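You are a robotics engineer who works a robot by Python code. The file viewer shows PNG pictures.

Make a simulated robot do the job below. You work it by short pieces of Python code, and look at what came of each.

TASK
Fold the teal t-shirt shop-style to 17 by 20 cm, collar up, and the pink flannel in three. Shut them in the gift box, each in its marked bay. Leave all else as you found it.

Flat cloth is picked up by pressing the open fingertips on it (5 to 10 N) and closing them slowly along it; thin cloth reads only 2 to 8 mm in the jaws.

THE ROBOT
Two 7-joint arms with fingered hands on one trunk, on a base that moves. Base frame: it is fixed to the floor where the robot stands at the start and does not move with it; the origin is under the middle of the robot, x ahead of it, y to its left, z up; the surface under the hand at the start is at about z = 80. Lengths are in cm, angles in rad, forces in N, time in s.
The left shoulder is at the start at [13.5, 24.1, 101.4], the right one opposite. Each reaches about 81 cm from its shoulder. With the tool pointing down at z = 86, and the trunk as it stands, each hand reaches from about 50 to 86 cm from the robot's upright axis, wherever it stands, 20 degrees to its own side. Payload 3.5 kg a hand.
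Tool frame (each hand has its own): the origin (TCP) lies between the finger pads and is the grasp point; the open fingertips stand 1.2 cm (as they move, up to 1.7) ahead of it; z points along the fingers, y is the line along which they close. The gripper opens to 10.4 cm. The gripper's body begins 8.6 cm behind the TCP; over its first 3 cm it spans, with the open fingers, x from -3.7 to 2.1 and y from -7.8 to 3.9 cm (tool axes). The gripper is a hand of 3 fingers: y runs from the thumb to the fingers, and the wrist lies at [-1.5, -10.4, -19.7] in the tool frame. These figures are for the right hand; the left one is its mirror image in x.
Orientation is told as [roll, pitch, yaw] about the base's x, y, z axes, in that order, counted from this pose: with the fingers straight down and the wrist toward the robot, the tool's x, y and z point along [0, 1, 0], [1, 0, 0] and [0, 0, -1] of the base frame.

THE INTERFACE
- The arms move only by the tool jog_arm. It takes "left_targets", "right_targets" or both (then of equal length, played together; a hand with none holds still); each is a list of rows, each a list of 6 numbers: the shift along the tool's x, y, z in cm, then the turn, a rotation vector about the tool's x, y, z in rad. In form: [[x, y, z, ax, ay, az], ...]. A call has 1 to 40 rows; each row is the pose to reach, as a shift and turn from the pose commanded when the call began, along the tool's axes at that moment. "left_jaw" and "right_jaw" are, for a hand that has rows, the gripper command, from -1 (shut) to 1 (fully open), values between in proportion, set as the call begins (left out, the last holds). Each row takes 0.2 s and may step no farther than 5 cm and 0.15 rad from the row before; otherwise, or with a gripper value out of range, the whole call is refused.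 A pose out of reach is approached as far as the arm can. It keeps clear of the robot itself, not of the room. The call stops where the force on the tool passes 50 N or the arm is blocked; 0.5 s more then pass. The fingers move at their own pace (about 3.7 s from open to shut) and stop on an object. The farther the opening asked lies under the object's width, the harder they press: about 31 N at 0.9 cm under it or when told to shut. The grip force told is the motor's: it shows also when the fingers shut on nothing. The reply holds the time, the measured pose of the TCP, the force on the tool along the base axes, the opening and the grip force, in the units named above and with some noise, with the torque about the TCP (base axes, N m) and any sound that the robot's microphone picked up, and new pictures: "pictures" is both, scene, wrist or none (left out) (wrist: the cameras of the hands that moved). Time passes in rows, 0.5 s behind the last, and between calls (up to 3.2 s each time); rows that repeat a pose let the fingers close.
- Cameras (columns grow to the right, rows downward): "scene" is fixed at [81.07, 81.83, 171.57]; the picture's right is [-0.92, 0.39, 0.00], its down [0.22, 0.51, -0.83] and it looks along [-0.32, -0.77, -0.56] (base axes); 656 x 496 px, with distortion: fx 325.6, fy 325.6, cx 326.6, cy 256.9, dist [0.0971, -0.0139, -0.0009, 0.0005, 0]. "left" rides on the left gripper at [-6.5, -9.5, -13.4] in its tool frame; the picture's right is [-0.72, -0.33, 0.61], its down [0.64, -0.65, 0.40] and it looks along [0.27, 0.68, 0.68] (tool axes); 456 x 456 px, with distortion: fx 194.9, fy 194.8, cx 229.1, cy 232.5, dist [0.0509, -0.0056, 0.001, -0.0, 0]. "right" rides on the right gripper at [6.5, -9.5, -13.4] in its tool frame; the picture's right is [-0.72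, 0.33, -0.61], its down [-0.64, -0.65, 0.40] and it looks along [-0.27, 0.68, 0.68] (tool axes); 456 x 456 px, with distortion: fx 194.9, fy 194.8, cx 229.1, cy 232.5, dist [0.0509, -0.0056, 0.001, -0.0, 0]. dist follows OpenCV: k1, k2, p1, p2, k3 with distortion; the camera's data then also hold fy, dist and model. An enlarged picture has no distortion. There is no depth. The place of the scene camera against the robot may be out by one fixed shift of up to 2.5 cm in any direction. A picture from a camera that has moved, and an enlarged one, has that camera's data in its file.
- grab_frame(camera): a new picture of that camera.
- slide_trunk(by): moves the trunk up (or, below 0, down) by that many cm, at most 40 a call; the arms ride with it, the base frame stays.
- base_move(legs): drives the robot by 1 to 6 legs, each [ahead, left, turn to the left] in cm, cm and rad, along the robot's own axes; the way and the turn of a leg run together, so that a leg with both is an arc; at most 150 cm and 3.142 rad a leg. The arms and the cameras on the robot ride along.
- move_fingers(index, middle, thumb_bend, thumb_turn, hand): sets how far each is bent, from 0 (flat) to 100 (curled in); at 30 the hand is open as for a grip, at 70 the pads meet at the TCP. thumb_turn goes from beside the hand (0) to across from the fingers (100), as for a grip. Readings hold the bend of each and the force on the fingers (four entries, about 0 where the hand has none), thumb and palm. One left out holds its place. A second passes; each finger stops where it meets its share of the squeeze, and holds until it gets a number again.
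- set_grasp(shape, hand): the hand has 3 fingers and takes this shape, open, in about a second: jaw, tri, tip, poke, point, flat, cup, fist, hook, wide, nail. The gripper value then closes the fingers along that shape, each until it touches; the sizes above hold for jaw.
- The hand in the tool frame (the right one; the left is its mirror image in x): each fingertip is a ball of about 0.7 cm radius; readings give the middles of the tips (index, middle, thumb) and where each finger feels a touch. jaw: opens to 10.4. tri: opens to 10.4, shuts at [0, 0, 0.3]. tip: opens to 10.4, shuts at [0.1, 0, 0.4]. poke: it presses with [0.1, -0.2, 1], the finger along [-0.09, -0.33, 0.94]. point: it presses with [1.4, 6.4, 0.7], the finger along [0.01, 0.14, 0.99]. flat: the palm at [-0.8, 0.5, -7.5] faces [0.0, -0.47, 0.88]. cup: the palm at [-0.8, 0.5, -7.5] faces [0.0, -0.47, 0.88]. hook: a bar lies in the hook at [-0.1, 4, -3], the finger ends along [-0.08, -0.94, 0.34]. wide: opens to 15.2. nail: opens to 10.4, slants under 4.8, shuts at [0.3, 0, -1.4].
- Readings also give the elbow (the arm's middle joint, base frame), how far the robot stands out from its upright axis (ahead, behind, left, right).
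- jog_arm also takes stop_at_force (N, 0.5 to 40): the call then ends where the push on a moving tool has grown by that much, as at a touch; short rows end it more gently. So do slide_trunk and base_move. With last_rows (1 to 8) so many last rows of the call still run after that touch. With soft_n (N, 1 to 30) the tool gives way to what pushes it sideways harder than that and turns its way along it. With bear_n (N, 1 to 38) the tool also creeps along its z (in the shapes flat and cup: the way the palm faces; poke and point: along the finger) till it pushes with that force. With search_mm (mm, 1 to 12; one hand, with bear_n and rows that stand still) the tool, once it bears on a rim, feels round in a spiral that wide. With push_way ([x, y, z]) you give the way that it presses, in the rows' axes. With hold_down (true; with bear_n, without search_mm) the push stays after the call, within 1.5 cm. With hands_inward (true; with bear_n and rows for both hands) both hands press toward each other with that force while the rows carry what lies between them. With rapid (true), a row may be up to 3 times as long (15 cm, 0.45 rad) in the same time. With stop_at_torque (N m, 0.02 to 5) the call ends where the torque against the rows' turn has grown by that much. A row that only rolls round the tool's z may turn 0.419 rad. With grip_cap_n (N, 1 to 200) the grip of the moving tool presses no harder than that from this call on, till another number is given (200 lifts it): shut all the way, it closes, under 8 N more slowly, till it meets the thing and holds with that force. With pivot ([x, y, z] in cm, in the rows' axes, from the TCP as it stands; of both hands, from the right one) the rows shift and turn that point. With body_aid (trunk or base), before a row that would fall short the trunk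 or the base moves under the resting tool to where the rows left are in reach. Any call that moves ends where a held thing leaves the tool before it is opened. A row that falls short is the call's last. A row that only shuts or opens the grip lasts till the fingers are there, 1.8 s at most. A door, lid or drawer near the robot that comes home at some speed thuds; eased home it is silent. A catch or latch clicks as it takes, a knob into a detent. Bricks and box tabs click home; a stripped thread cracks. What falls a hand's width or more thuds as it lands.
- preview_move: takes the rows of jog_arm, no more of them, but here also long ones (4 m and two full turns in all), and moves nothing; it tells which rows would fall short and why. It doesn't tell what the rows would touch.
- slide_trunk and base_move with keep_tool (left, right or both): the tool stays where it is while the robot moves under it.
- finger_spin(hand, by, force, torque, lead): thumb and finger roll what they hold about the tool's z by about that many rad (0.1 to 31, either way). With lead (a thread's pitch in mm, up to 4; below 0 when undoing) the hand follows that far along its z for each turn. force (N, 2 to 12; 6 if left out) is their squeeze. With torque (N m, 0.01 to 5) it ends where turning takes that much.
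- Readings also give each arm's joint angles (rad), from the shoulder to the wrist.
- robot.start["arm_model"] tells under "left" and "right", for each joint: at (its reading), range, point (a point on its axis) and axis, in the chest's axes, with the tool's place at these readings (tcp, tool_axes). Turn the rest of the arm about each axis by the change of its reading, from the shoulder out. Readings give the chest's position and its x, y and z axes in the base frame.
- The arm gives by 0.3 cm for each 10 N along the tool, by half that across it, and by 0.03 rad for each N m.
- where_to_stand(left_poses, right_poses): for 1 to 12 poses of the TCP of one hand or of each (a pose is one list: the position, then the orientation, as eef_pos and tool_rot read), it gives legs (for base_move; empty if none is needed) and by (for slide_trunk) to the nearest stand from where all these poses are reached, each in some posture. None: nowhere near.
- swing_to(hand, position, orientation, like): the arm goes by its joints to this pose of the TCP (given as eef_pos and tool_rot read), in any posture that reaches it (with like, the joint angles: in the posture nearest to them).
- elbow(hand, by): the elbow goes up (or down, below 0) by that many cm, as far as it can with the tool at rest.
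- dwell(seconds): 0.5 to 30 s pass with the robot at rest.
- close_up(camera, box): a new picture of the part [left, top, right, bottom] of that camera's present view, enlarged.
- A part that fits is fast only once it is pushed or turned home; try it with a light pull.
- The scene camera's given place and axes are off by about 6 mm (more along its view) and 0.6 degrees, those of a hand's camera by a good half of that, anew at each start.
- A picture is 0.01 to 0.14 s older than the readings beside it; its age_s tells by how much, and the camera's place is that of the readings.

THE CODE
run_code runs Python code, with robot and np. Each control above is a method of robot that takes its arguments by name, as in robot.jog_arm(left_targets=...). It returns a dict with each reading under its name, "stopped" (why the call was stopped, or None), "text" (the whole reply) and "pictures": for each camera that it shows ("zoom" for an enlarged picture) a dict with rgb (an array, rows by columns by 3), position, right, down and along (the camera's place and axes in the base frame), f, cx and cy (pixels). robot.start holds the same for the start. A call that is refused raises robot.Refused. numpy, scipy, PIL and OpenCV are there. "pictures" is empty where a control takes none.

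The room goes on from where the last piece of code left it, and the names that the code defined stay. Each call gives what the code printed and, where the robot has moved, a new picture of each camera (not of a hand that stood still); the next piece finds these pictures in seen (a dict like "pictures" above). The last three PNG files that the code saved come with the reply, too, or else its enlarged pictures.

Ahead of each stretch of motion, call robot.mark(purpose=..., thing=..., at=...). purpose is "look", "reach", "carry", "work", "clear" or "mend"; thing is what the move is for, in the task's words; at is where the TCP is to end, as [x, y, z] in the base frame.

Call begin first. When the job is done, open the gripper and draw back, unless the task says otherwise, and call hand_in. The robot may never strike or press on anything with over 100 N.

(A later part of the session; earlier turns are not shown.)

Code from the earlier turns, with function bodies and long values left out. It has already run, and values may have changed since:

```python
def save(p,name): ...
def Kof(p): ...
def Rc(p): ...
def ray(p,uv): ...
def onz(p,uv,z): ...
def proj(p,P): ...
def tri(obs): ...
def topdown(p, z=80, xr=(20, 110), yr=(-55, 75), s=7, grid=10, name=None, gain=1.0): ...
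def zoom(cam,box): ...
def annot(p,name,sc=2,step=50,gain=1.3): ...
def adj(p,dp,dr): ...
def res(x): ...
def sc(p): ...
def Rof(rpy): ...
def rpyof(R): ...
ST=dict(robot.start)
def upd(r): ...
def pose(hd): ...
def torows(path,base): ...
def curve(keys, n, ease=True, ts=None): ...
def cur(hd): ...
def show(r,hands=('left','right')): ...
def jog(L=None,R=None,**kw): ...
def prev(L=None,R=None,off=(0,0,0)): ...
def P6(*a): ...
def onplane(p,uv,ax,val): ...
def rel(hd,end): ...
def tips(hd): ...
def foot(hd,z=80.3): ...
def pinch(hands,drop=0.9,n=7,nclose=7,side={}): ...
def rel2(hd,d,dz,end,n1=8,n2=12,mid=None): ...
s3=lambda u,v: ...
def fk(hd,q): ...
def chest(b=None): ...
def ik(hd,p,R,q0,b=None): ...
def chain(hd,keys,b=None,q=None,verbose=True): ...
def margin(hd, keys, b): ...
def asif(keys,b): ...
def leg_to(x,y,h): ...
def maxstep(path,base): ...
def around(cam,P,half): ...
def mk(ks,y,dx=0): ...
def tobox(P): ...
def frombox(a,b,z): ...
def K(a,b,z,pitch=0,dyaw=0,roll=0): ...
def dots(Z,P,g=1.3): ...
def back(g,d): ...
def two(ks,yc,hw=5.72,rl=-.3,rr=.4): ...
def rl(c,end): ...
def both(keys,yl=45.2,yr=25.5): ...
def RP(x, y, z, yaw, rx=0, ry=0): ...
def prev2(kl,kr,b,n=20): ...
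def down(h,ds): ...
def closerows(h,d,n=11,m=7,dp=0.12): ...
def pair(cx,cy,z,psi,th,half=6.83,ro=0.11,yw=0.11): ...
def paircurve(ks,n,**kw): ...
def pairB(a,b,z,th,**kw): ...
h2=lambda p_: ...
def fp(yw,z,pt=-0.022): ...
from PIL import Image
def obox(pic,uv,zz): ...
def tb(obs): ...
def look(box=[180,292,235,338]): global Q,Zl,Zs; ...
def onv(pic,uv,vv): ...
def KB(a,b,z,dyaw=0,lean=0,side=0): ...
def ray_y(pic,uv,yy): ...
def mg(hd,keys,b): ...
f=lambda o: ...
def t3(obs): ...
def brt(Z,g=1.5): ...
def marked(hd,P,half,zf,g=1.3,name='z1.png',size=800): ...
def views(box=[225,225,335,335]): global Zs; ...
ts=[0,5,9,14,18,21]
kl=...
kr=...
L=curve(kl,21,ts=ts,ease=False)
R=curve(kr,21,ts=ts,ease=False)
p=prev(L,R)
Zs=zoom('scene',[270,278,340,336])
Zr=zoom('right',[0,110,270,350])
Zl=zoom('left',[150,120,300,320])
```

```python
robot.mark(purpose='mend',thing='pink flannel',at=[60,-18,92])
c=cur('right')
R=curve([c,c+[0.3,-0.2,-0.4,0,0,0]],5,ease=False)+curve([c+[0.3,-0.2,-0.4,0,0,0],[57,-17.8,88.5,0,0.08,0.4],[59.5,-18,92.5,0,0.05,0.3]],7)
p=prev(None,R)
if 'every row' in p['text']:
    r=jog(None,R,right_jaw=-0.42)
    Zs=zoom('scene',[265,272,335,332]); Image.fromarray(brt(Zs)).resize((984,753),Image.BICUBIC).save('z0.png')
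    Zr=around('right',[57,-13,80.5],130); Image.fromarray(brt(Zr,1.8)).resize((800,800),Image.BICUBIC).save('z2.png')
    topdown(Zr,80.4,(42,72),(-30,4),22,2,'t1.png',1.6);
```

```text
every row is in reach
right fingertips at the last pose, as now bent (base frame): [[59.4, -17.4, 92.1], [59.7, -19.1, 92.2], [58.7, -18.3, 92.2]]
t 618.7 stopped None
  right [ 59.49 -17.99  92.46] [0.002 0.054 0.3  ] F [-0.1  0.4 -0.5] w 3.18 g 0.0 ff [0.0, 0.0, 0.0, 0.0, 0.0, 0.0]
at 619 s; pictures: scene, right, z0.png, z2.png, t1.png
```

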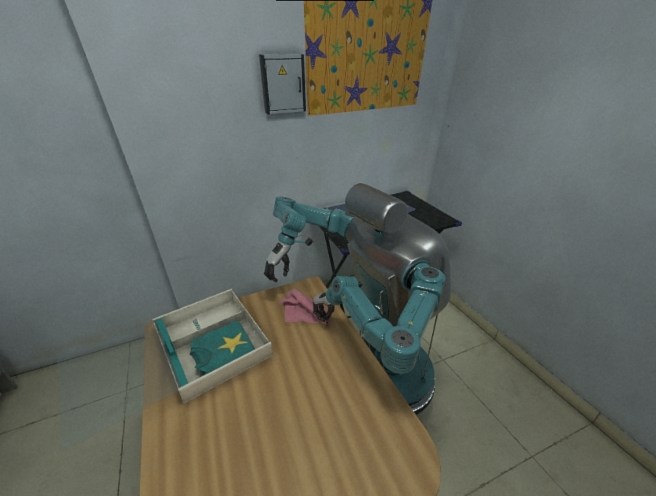

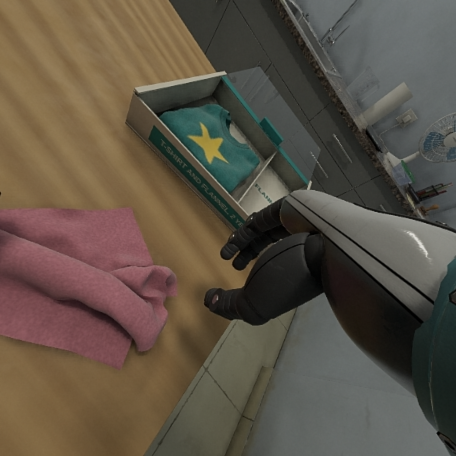

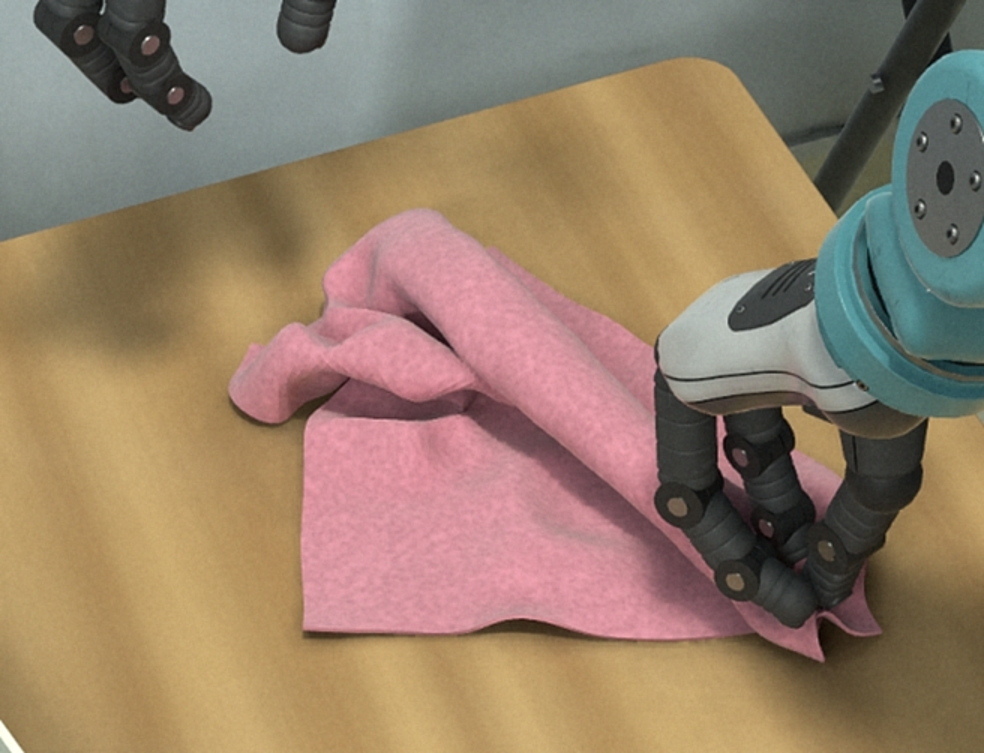

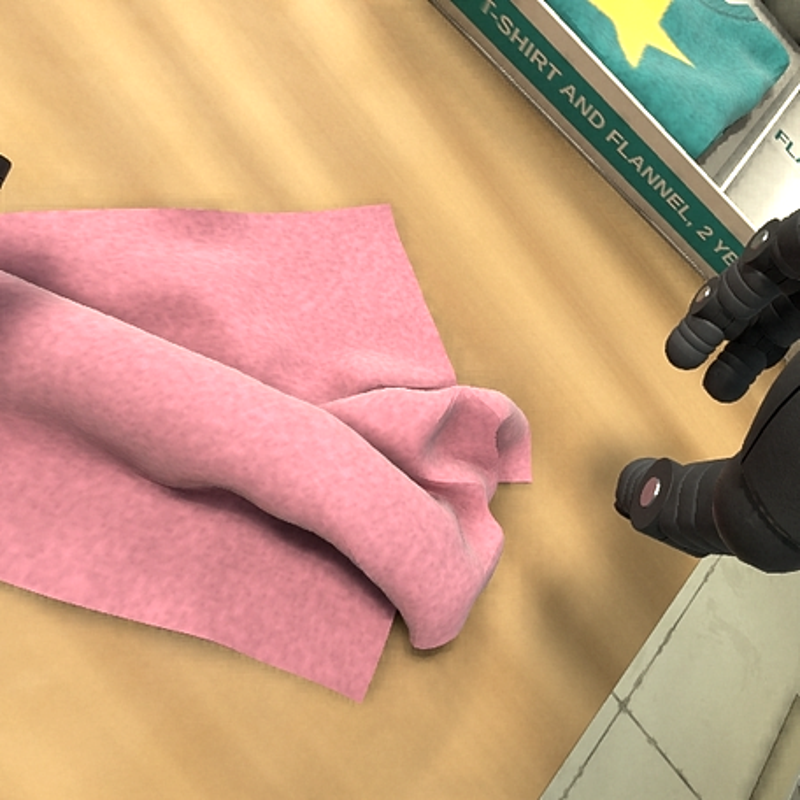

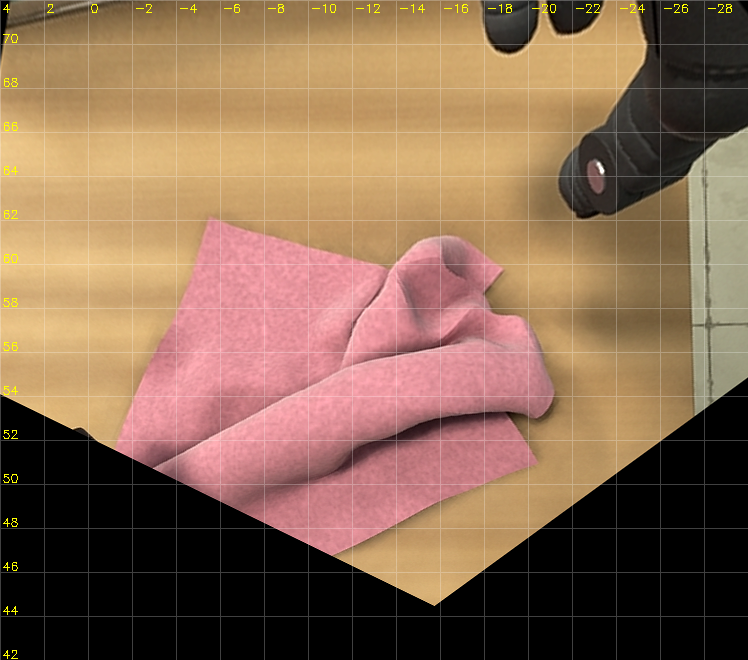

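```python
def thumb_pose(P,zt,yw,pt=-0.25,hd='right'):
    t=np.array(ST[hd+'_fingertips'][2]); Rm=Rof([0,pt,yw]); return list(np.r_[P,zt]-Rm@t)+[0,pt,yw]
k1_=thumb_pose([59.9,-17.9],83.0,0.35)
R=curve([cur('right'),list(np.array(k1_)+[-.3,0,4,0,0.1,0]),k1_],8)
p=prev(None,R)
if 'every row' in p['text']:
    robot.mark(purpose='mend',thing='pink flannel',at=[float(x) for x in k1_[:3]])
    r=jog(None,R); print(tips('right'))
    Zr=marked('right',[60,-17,81],70,80.2,1.8)
    Zs=zoom('scene',[268,280,308,316]); Image.fromarray(brt(Zs)).save('z0.png')
```

```text
every row is in reach
right fingertips at the last pose, as now bent (base frame): [[63.9, -15.8, 84.1], [64.4, -17.5, 84.2], [59.9, -17.9, 83.0]]
t 620.8 stopped None
  right [ 61.94 -17.21  83.93] [-0.002 -0.255  0.353] F [-0.3  0.6  0.1] w 3.18 g 0.1 ff [0.1, 0.1, 0.0, 0.0, 0.0, 0.0]
[[ 63.927 -15.829  84.105]
 [ 64.419 -17.469  84.309]
 [ 59.905 -17.918  83.038]]
at 621 s; pictures: scene, right, z1.png, z0.png
```

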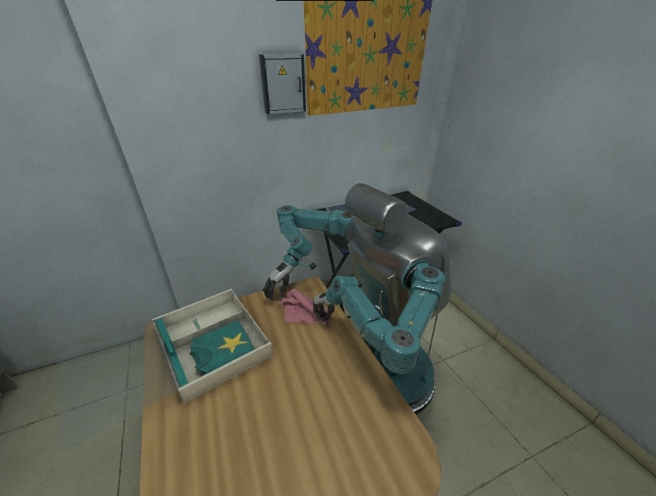

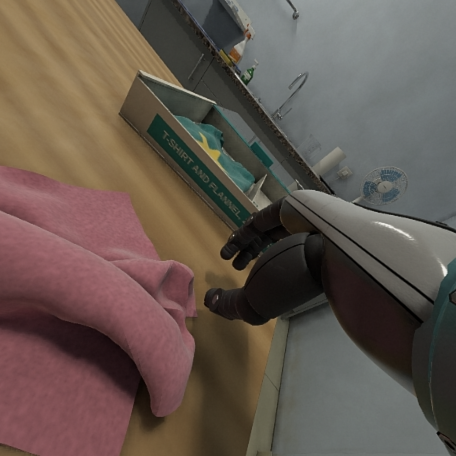

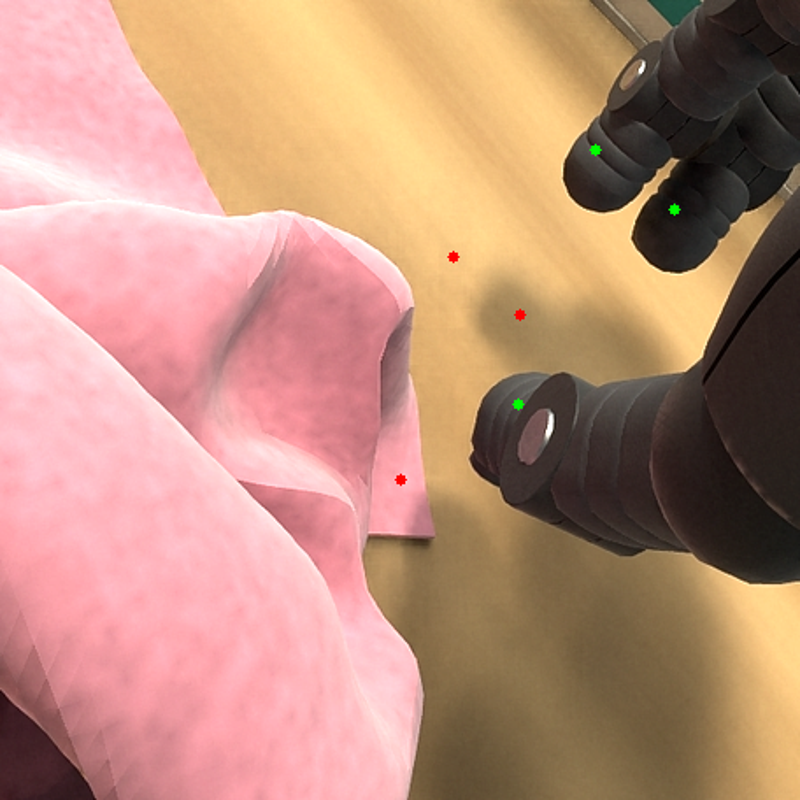

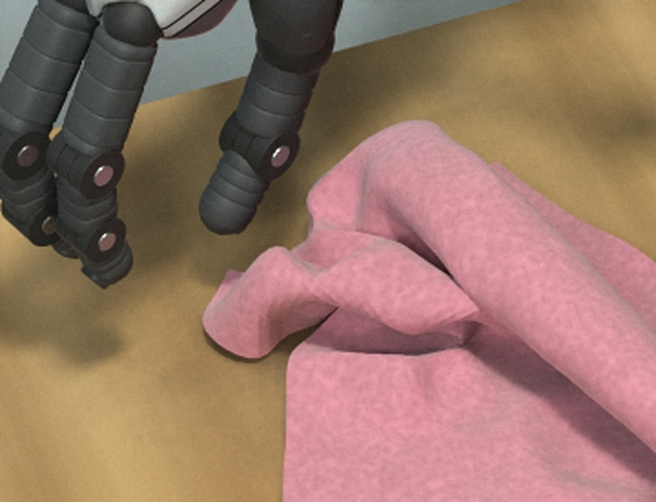

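```python
robot.mark(purpose='reach',thing='pink flannel',at=[58.8,-7.0,81.2])
R=curve([cur('right'),[62,-14.5,86,0,-0.15,0.5],[60,-9,85.8,0,-0.03,0.82],[58.8,-7.0,83.0,0,0,0.93]],10)
p=prev(None,R)
if 'every row' in p['text']:
    r=jog(None,R,right_jaw=-0.5); print(tips('right'))
    Zr=marked('right',[59,-7,81],70,80.2,1.6)
    Zs=zoom('scene',[272,290,332,340]); Image.fromarray(brt(Zs)).save('z0.png')
```

```text
every row is in reach
right fingertips at the last pose, as now bent (base frame): [[59.7, -4.8, 82.6], [61.0, -5.9, 82.7], [57.4, -8.8, 82.7]]
t 623.3 stopped None
  right [58.82 -7.   82.95] [-0.002 -0.002  0.93 ] F [0.1 0.3 0. ] w 2.45 g 0.0 ff [0.0, 0.1, 0.0, 0.1, 0.0, 0.0]
[[59.512 -5.02  82.523]
 [60.973 -6.072 82.556]
 [57.635 -8.573 82.606]]
at 623 s; pictures: scene, right, z1.png, z0.png
```

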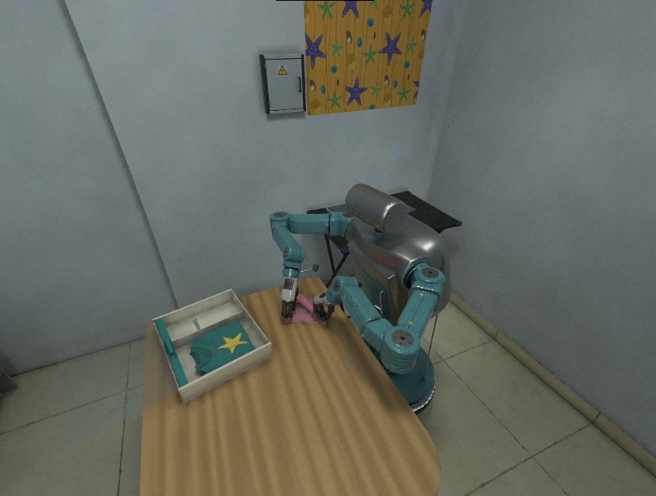

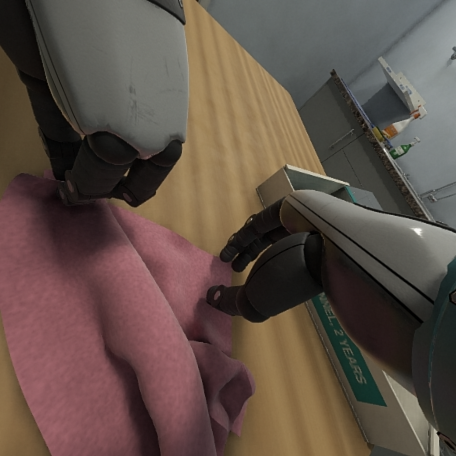

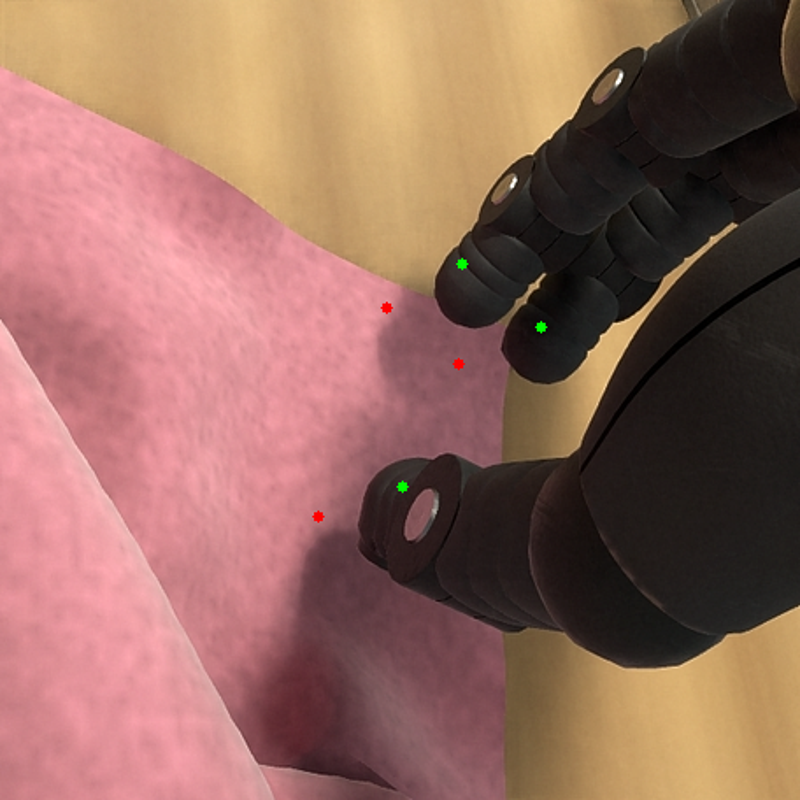

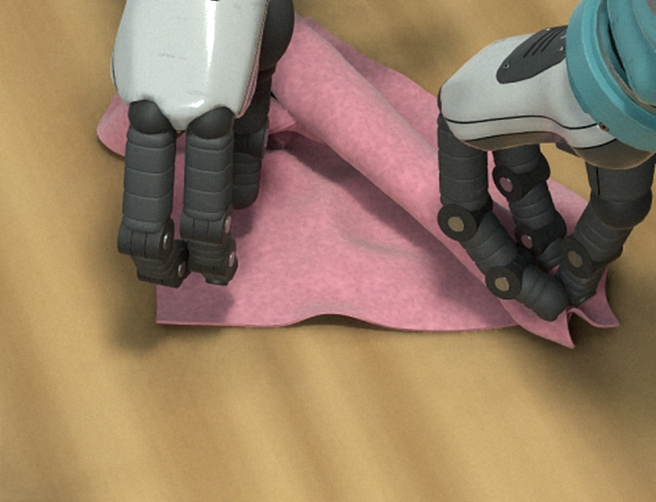

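```python
robot.mark(purpose='work',thing='pink flannel',at=[58.5,-7.15,81.2])
r=jog(None,curve([cur('right'),[58.5,-7.15,82.05,0,0.005,0.93]],3),right_jaw=-0.44)
r=pinch(['right'],drop=0.9,n=7,nclose=7); print(tips('right'))
Zr=around('right',np.r_[cur('right')[:2],81],70); Image.fromarray(brt(Zr,1.7)).resize((800,800),Image.BICUBIC).save('z1.png')
Zs=zoom('scene',[272,290,332,340]); Image.fromarray(brt(Zs)).save('z0.png')
```

```text
t 624.5 stopped None
  right [58.5  -7.12 82.08] [0.003 0.007 0.928] F [-0.1  0.3 -0.2] w 2.83 g 0.0 ff [0.1, 0.0, 0.1, 0.0, 0.1, 0.0]
t 626.1 stopped None
  right [58.6  -7.1  81.31] [ 0.002 -0.003  0.928] F [-0.6 -0.5  7.4] w 2.87 g 0.1 ff [0.0, 0.0, 0.1, 0.0, 0.1, 0.0]
t 629.2 stopped None
  right [58.59 -7.11 81.18] [-0.002  0.     0.929] F [ 0.6 -1.1  7.6] w 0.0 g 30.3 ff [0.1, 0.1, 0.1, 0.1, 0.0, 0.0]
[[0.55, -0.31, 0.16], [-1.06, -0.03, 0.26], [-0.12, 0.02, 0.14]]
[[57.964 -7.029 81.019]
 [59.422 -7.769 80.922]
 [58.698 -7.166 81.04 ]]
at 629 s; pictures: scene, right, z1.png, z0.png
```

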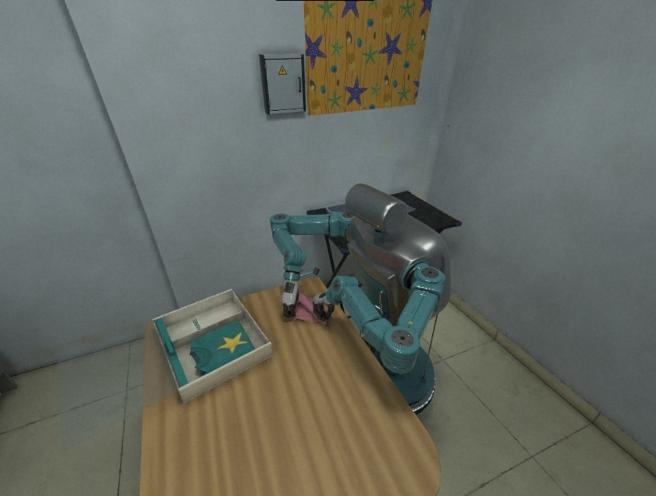

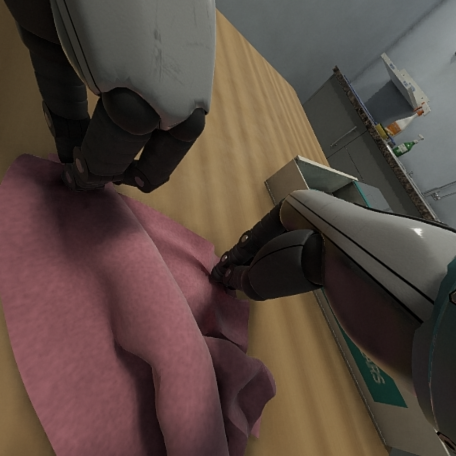

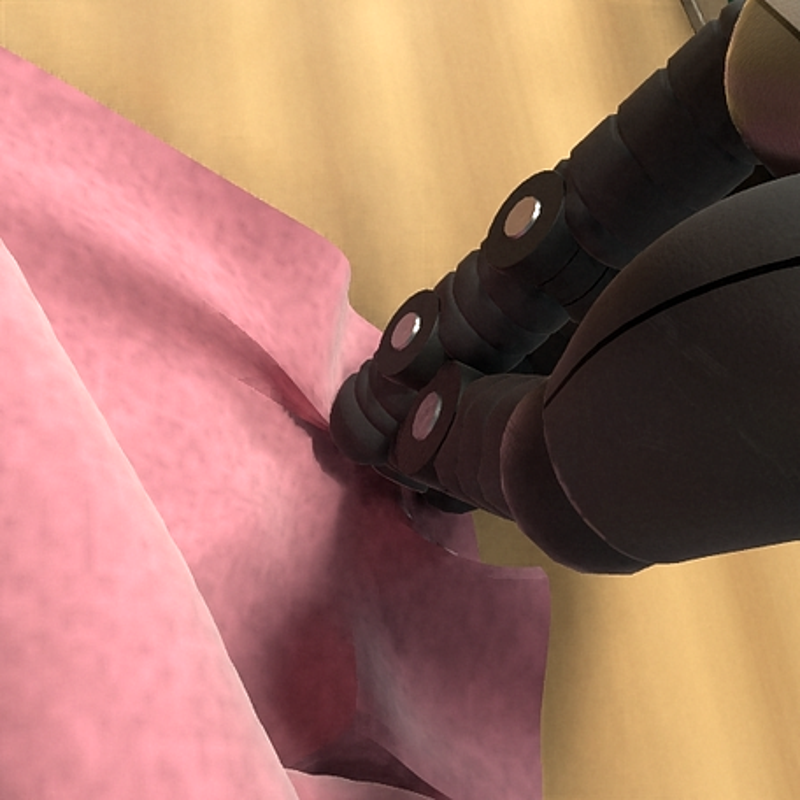

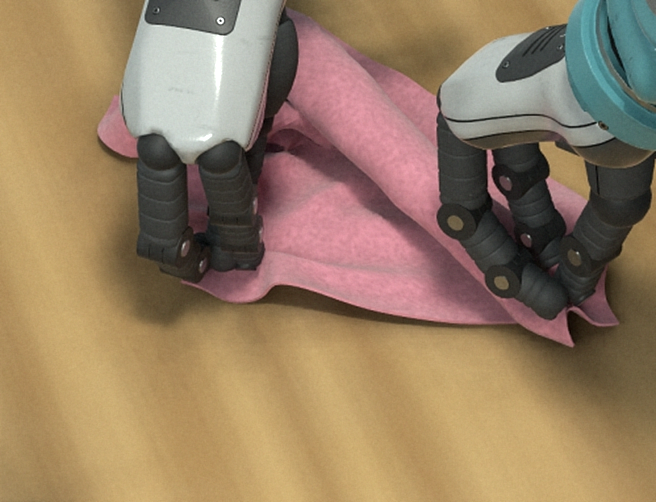

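```python
robot.mark(purpose='carry',thing='pink flannel',at=[66,-5,103])
cl,cr=cur('left'),cur('right')
L=curve([cl,cl+[0,-0.3,5,0,-0.06,0]],6);R=curve([cr,cr+[0.3,0,2.5,0,0,0],cr+[1.8,0.2,6,0,0,0]],6)
r=jog(L,R); print(r['right_fingertips'])
Zr=around('right',np.r_[cur('right')[:3]],90); Image.fromarray(brt(Zr,1.7)).resize((800,800),Image.BICUBIC).save('z1.png')
Zs=zoom('scene',[268,280,332,340]); Image.fromarray(brt(Zs)).save('z0.png')
```

```text
t 631.1 stopped None
  left [47.82 -0.24 86.97] [-0.002  0.017 -1.002] F [ 0.4  0.2 -0.1] w 0.0 g 31.4 ff [0.1, 0.0, 0.0, 0.1, 0.1, 0.0]
  right [60.31 -6.9  86.9 ] [0.002 0.005 0.929] F [ 0.2  0.5 -0.4] w 0.0 g 2.7 ff [0.1, 0.1, 0.1, 0.0, 0.1, 0.0]
[[0.7, 0.32, 0.42], [-1.22, 0.4, 0.42], [-0.19, -0.12, 0.16]]
at 631 s; pictures: scene, right, left, z1.png, z0.png
```

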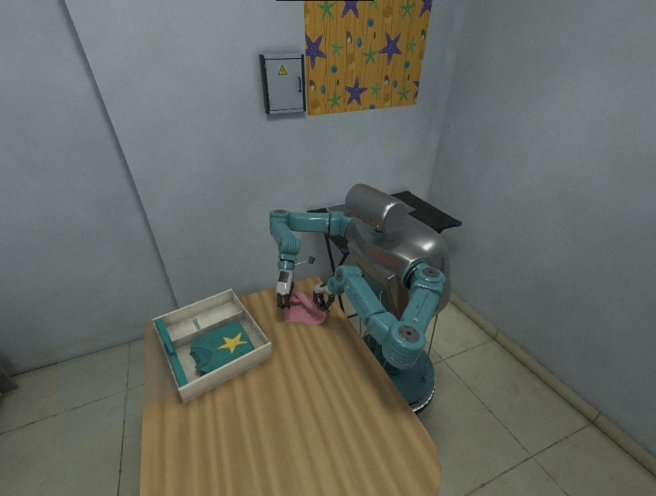

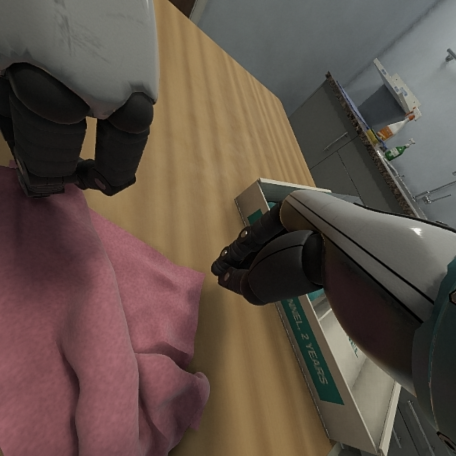

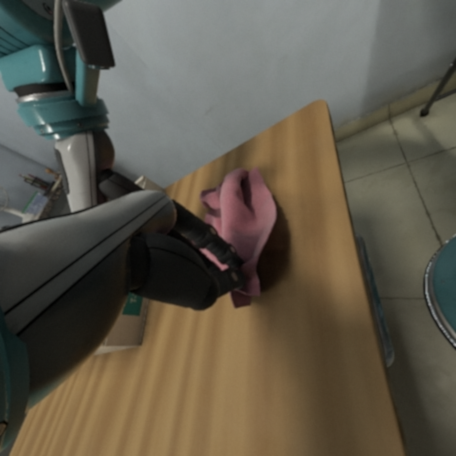

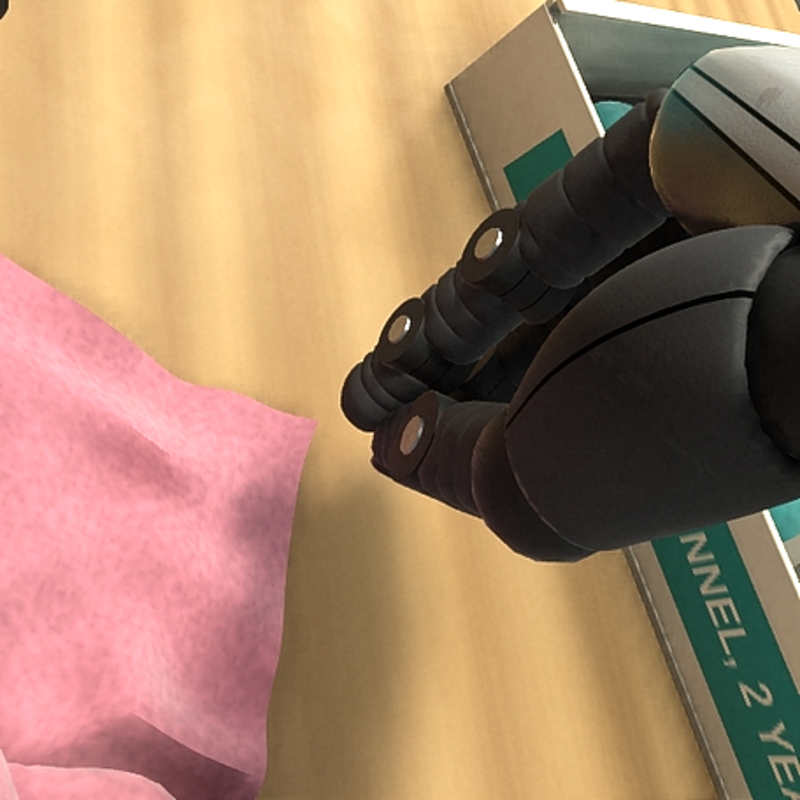

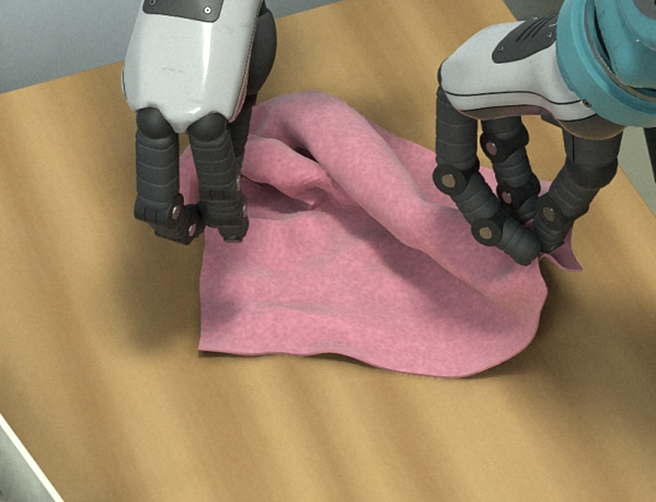

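```python
Zr=around('right',[58,-7,80.3],90); topdown(Zr,80.3,(50,66),(-16,2),40,1,'t1.png',1.6);
print(np.round(onz(sc(Zs),[(199,350),(320,356),(430,378),(205,230)],80.3),1))
```

```text
[[ 62.2  -5.6  80.3]
 [ 57.2  -3.1  80.3]
 [ 53.1   0.1  80.3]
 [ 59.6 -13.2  80.3]]
at 631 s; pictures: t1.png
```

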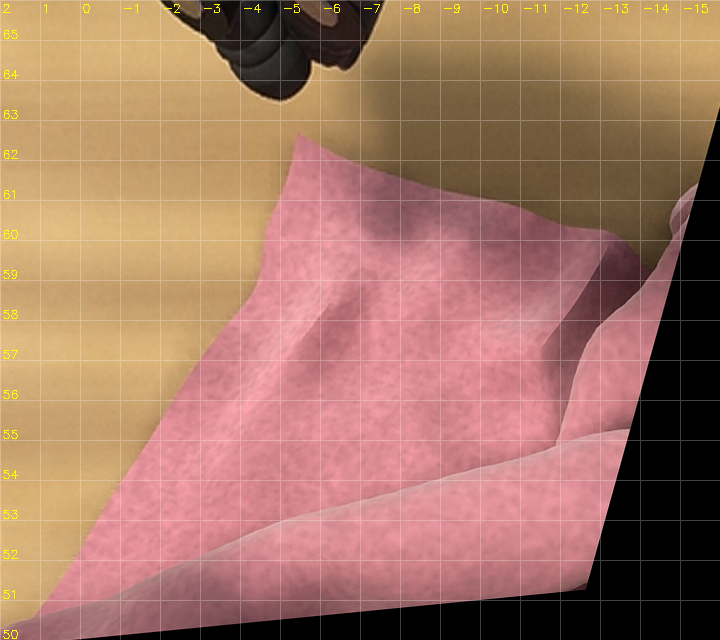

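```python
robot.mark(purpose='mend',thing='pink flannel',at=[58.1,-7.65,81.2])
r=jog(None,curve([cur('right'),[58.5,-7.5,84,0,0,0.93],[58.1,-7.65,82.1,0,0.0,0.93]],7),right_jaw=-0.34)
r=upd(robot.jog_arm(right_targets=down('right',(0.45,0.75,0.9,0.9,0.9)),bear_n=6)); show(r,['right']); print(tips('right'),r['right_ft_torque'])
r=upd(robot.jog_arm(right_targets=[[0]*6]*4,bear_n=6,right_jaw=-0.74)); show(r,['right']); print(r['right_fingertips'])
Zr=around('right',np.r_[cur('right')[:2],81],60); Image.fromarray(brt(Zr,1.9)).resize((800,800),Image.BICUBIC).save('z1.png')
Zs=zoom('scene',[276,298,312,330]); Image.fromarray(brt(Zs)).save('z0.png')
```

```text
t 632.8 stopped None
  right [58.1  -7.69 82.07] [0.003 0.005 0.929] F [0.3 0.4 0.1] w 3.46 g 0.1 ff [0.0, 0.1, 0.0, 0.0, 0.0, 0.0]
t 634.4 stopped None
  right [58.16 -7.65 81.3 ] [ 0.002 -0.005  0.93 ] F [0.  0.  7.7] w 3.5 g 0.2 ff [0.0, 0.0, 0.1, 0.0, 0.0, 0.0]
[[59.186 -5.219 80.924]
 [60.451 -6.3   80.92 ]
 [56.68  -9.651 81.038]] [-0.13, 0.06, -0.03]
t 636.6 stopped None
  right [58.17 -7.62 81.21] [ 0.002 -0.007  0.93 ] F [-0.1  0.5  7.2] w 0.88 g 1.3 ff [0.0, 0.0, 0.0, 0.0, 0.0, 0.1]
[[0.51, 0.62, 0.25], [-1.06, 1.11, 0.24], [-0.02, -0.91, 0.25]]
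at 637 s; pictures: scene, right, z1.png, z0.png
```

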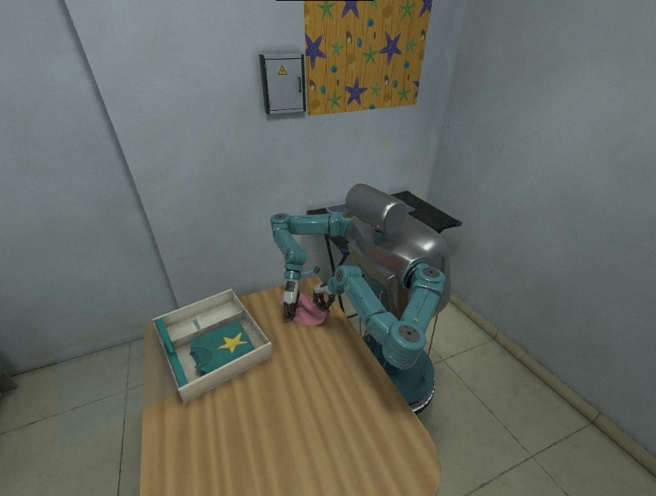

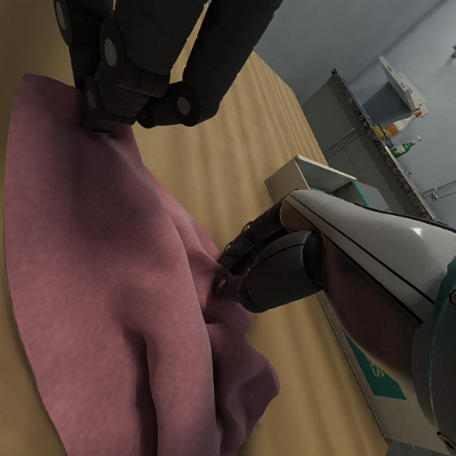

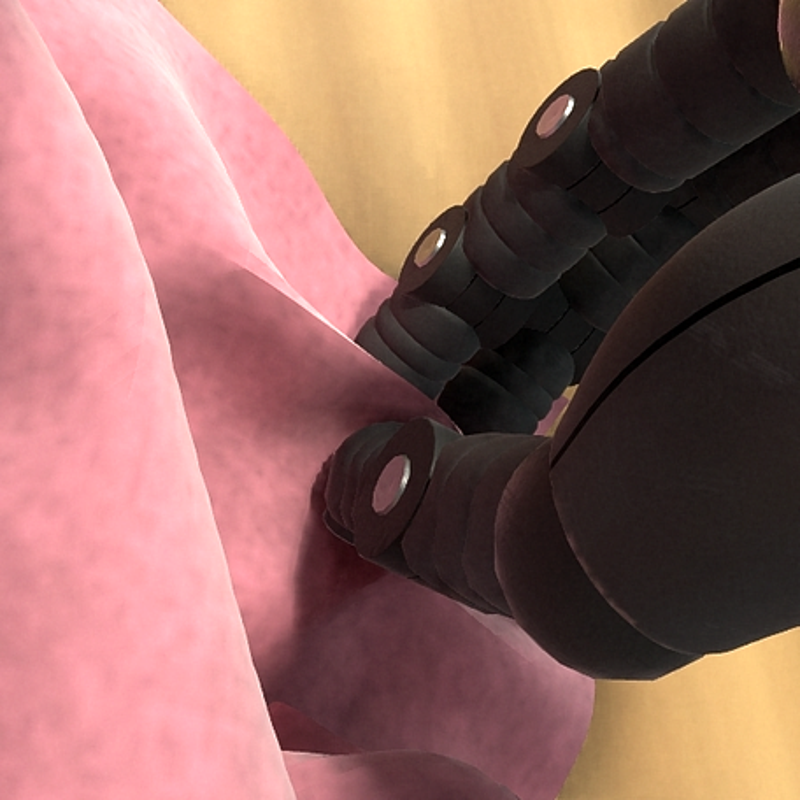

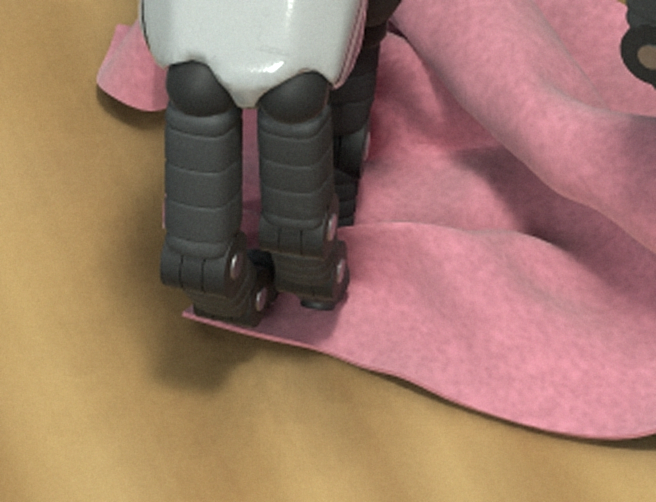

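```python
r=upd(robot.jog_arm(right_targets=[[0]*6]*4,bear_n=4,right_jaw=-1)); show(r,['right']); print(r['right_fingertips'])
robot.mark(purpose='carry',thing='pink flannel',at=[66,-5,103])
cr=cur('right')
R=curve([cr,cr+[0.3,0,2.5,0,0,0],cr+[2.5,0.5,6,0,0,0]],6)
r=jog(None,R); print(r['right_fingertips'])
Zr=around('right',np.r_[cur('right')[:3]],90); Image.fromarray(brt(Zr,1.7)).resize((800,800),Image.BICUBIC).save('z1.png')
Zs=zoom('scene',[268,280,332,340]); Image.fromarray(brt(Zs)).save('z0.png')
```

```text
t 638.2 stopped None
  right [58.21 -7.65 81.23] [ 0.002 -0.005  0.928] F [0.5 0.4 5.8] w 0.24 g 31.2 ff [0.0, 0.1, 0.1, 0.0, 0.1, 0.1]
[[0.6, 0.68, 0.29], [-1.15, 0.44, 0.08], [-0.01, -0.42, 0.12]]
t 640.0 stopped None
  right [60.64 -7.11 86.98] [0.002 0.    0.93 ] F [ 0.1  0.4 -0.3] w 0.0 g 31.1 ff [0.1, 0.1, 0.0, 0.0, 0.0, 0.1]
[[0.6, 0.56, 0.41], [-1.07, 0.43, 0.21], [0.0, -0.45, 0.17]]
at 640 s; pictures: scene, right, z1.png, z0.png
```

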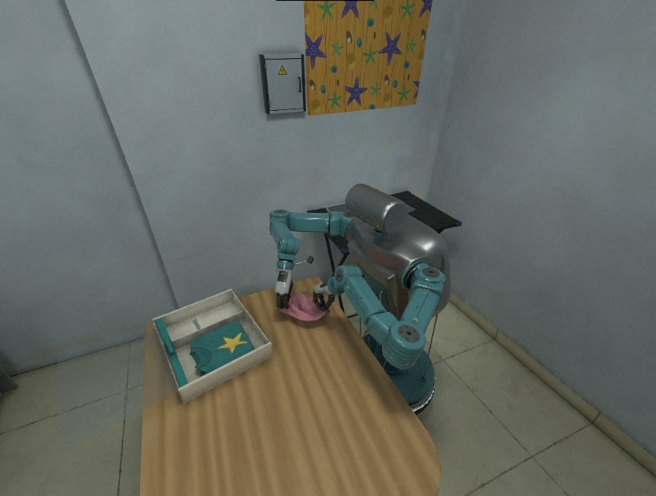

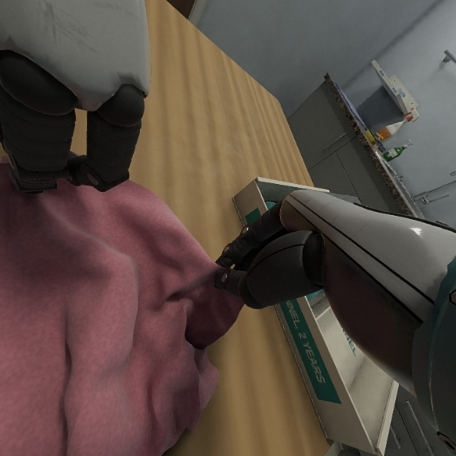

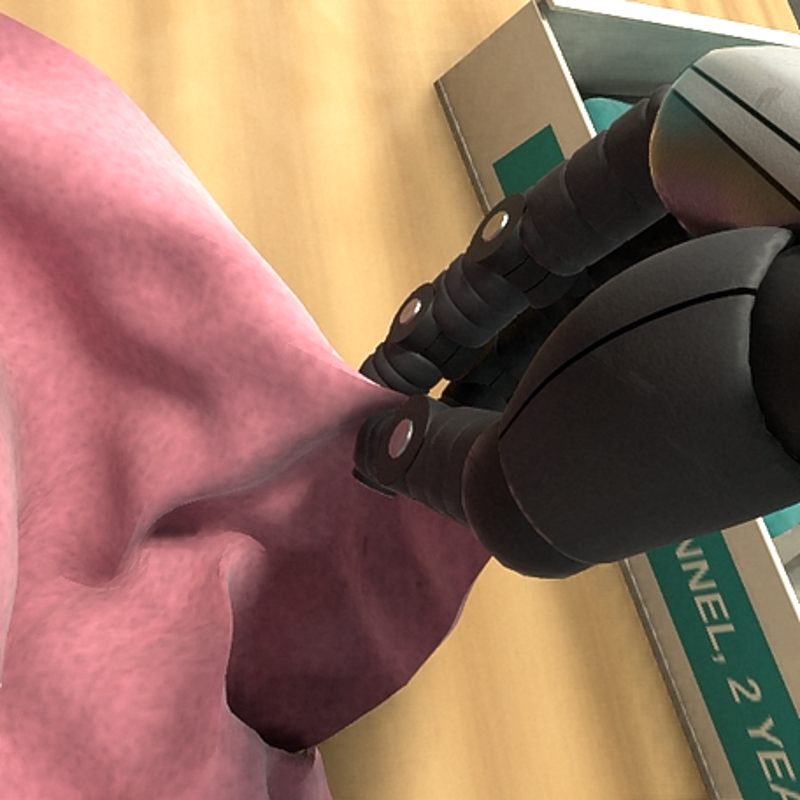

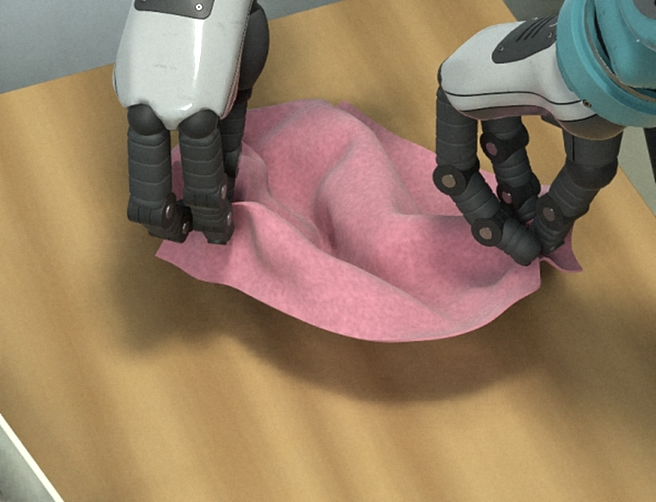

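```python
cl,cr=cur('left'),cur('right'); print(tobox(cl[:3]),tobox(cr[:3]))
kl=[cl,KB(-24,8,96,-1.2,0.12),KB(-22.5,13,106,-1.15,0.3)]
kr=[cr,KB(-7.2,11,95.7,1.0,0.2),KB(-3.7,13,105.3,1.2,0.45)]
ts=[0,1,2]
L=curve(kl,16,ts=ts);R=curve(kr,16,ts=ts)
print([round(float(np.linalg.norm(a[0]-b[0])),1) for a,b in zip(L,R)])
p=prev(L,R)
if 'every row' in p['text']:
    r=jog(L,R); views([240,240,340,335])
```

```text
[-23.769   3.222  86.95 ] [-12.665  12.617  86.98 ]
[14.6, 14.7, 14.9, 15.2, 15.6, 16.0, 16.5, 17.1, 17.5, 17.9, 18.3, 18.5, 18.6, 18.7, 18.8, 18.8]
every row is in reach
left fingertips at the last pose, as now bent (base frame): [[51.1, -10.6, 105.4], [51.9, -8.8, 106.3], [50.7, -9.4, 105.7]]
right fingertips at the last pose, as now bent (base frame): [[69.2, -4.9, 104.7], [70.6, -5.4, 105.6], [69.5, -6.1, 105.0]]
t 643.5 stopped None
  left [ 51.2   -9.6  106.04] [ 0.278 -0.119 -0.958] F [ 4.6  0.4 -1.3] w 0.0 g 31.2 ff [0.0, 0.0, 0.0, 0.0, 0.0, 0.0]
  right [ 69.32  -5.61 105.38] [-0.422 -0.157  1.443] F [-5.3 -1.  -0.3] w 0.0 g 31.1 ff [0.1, 0.0, 0.1, 0.0, 0.0, 0.0]
at 645 s; pictures: scene, right, left, z0.png, left.png, right.png
```

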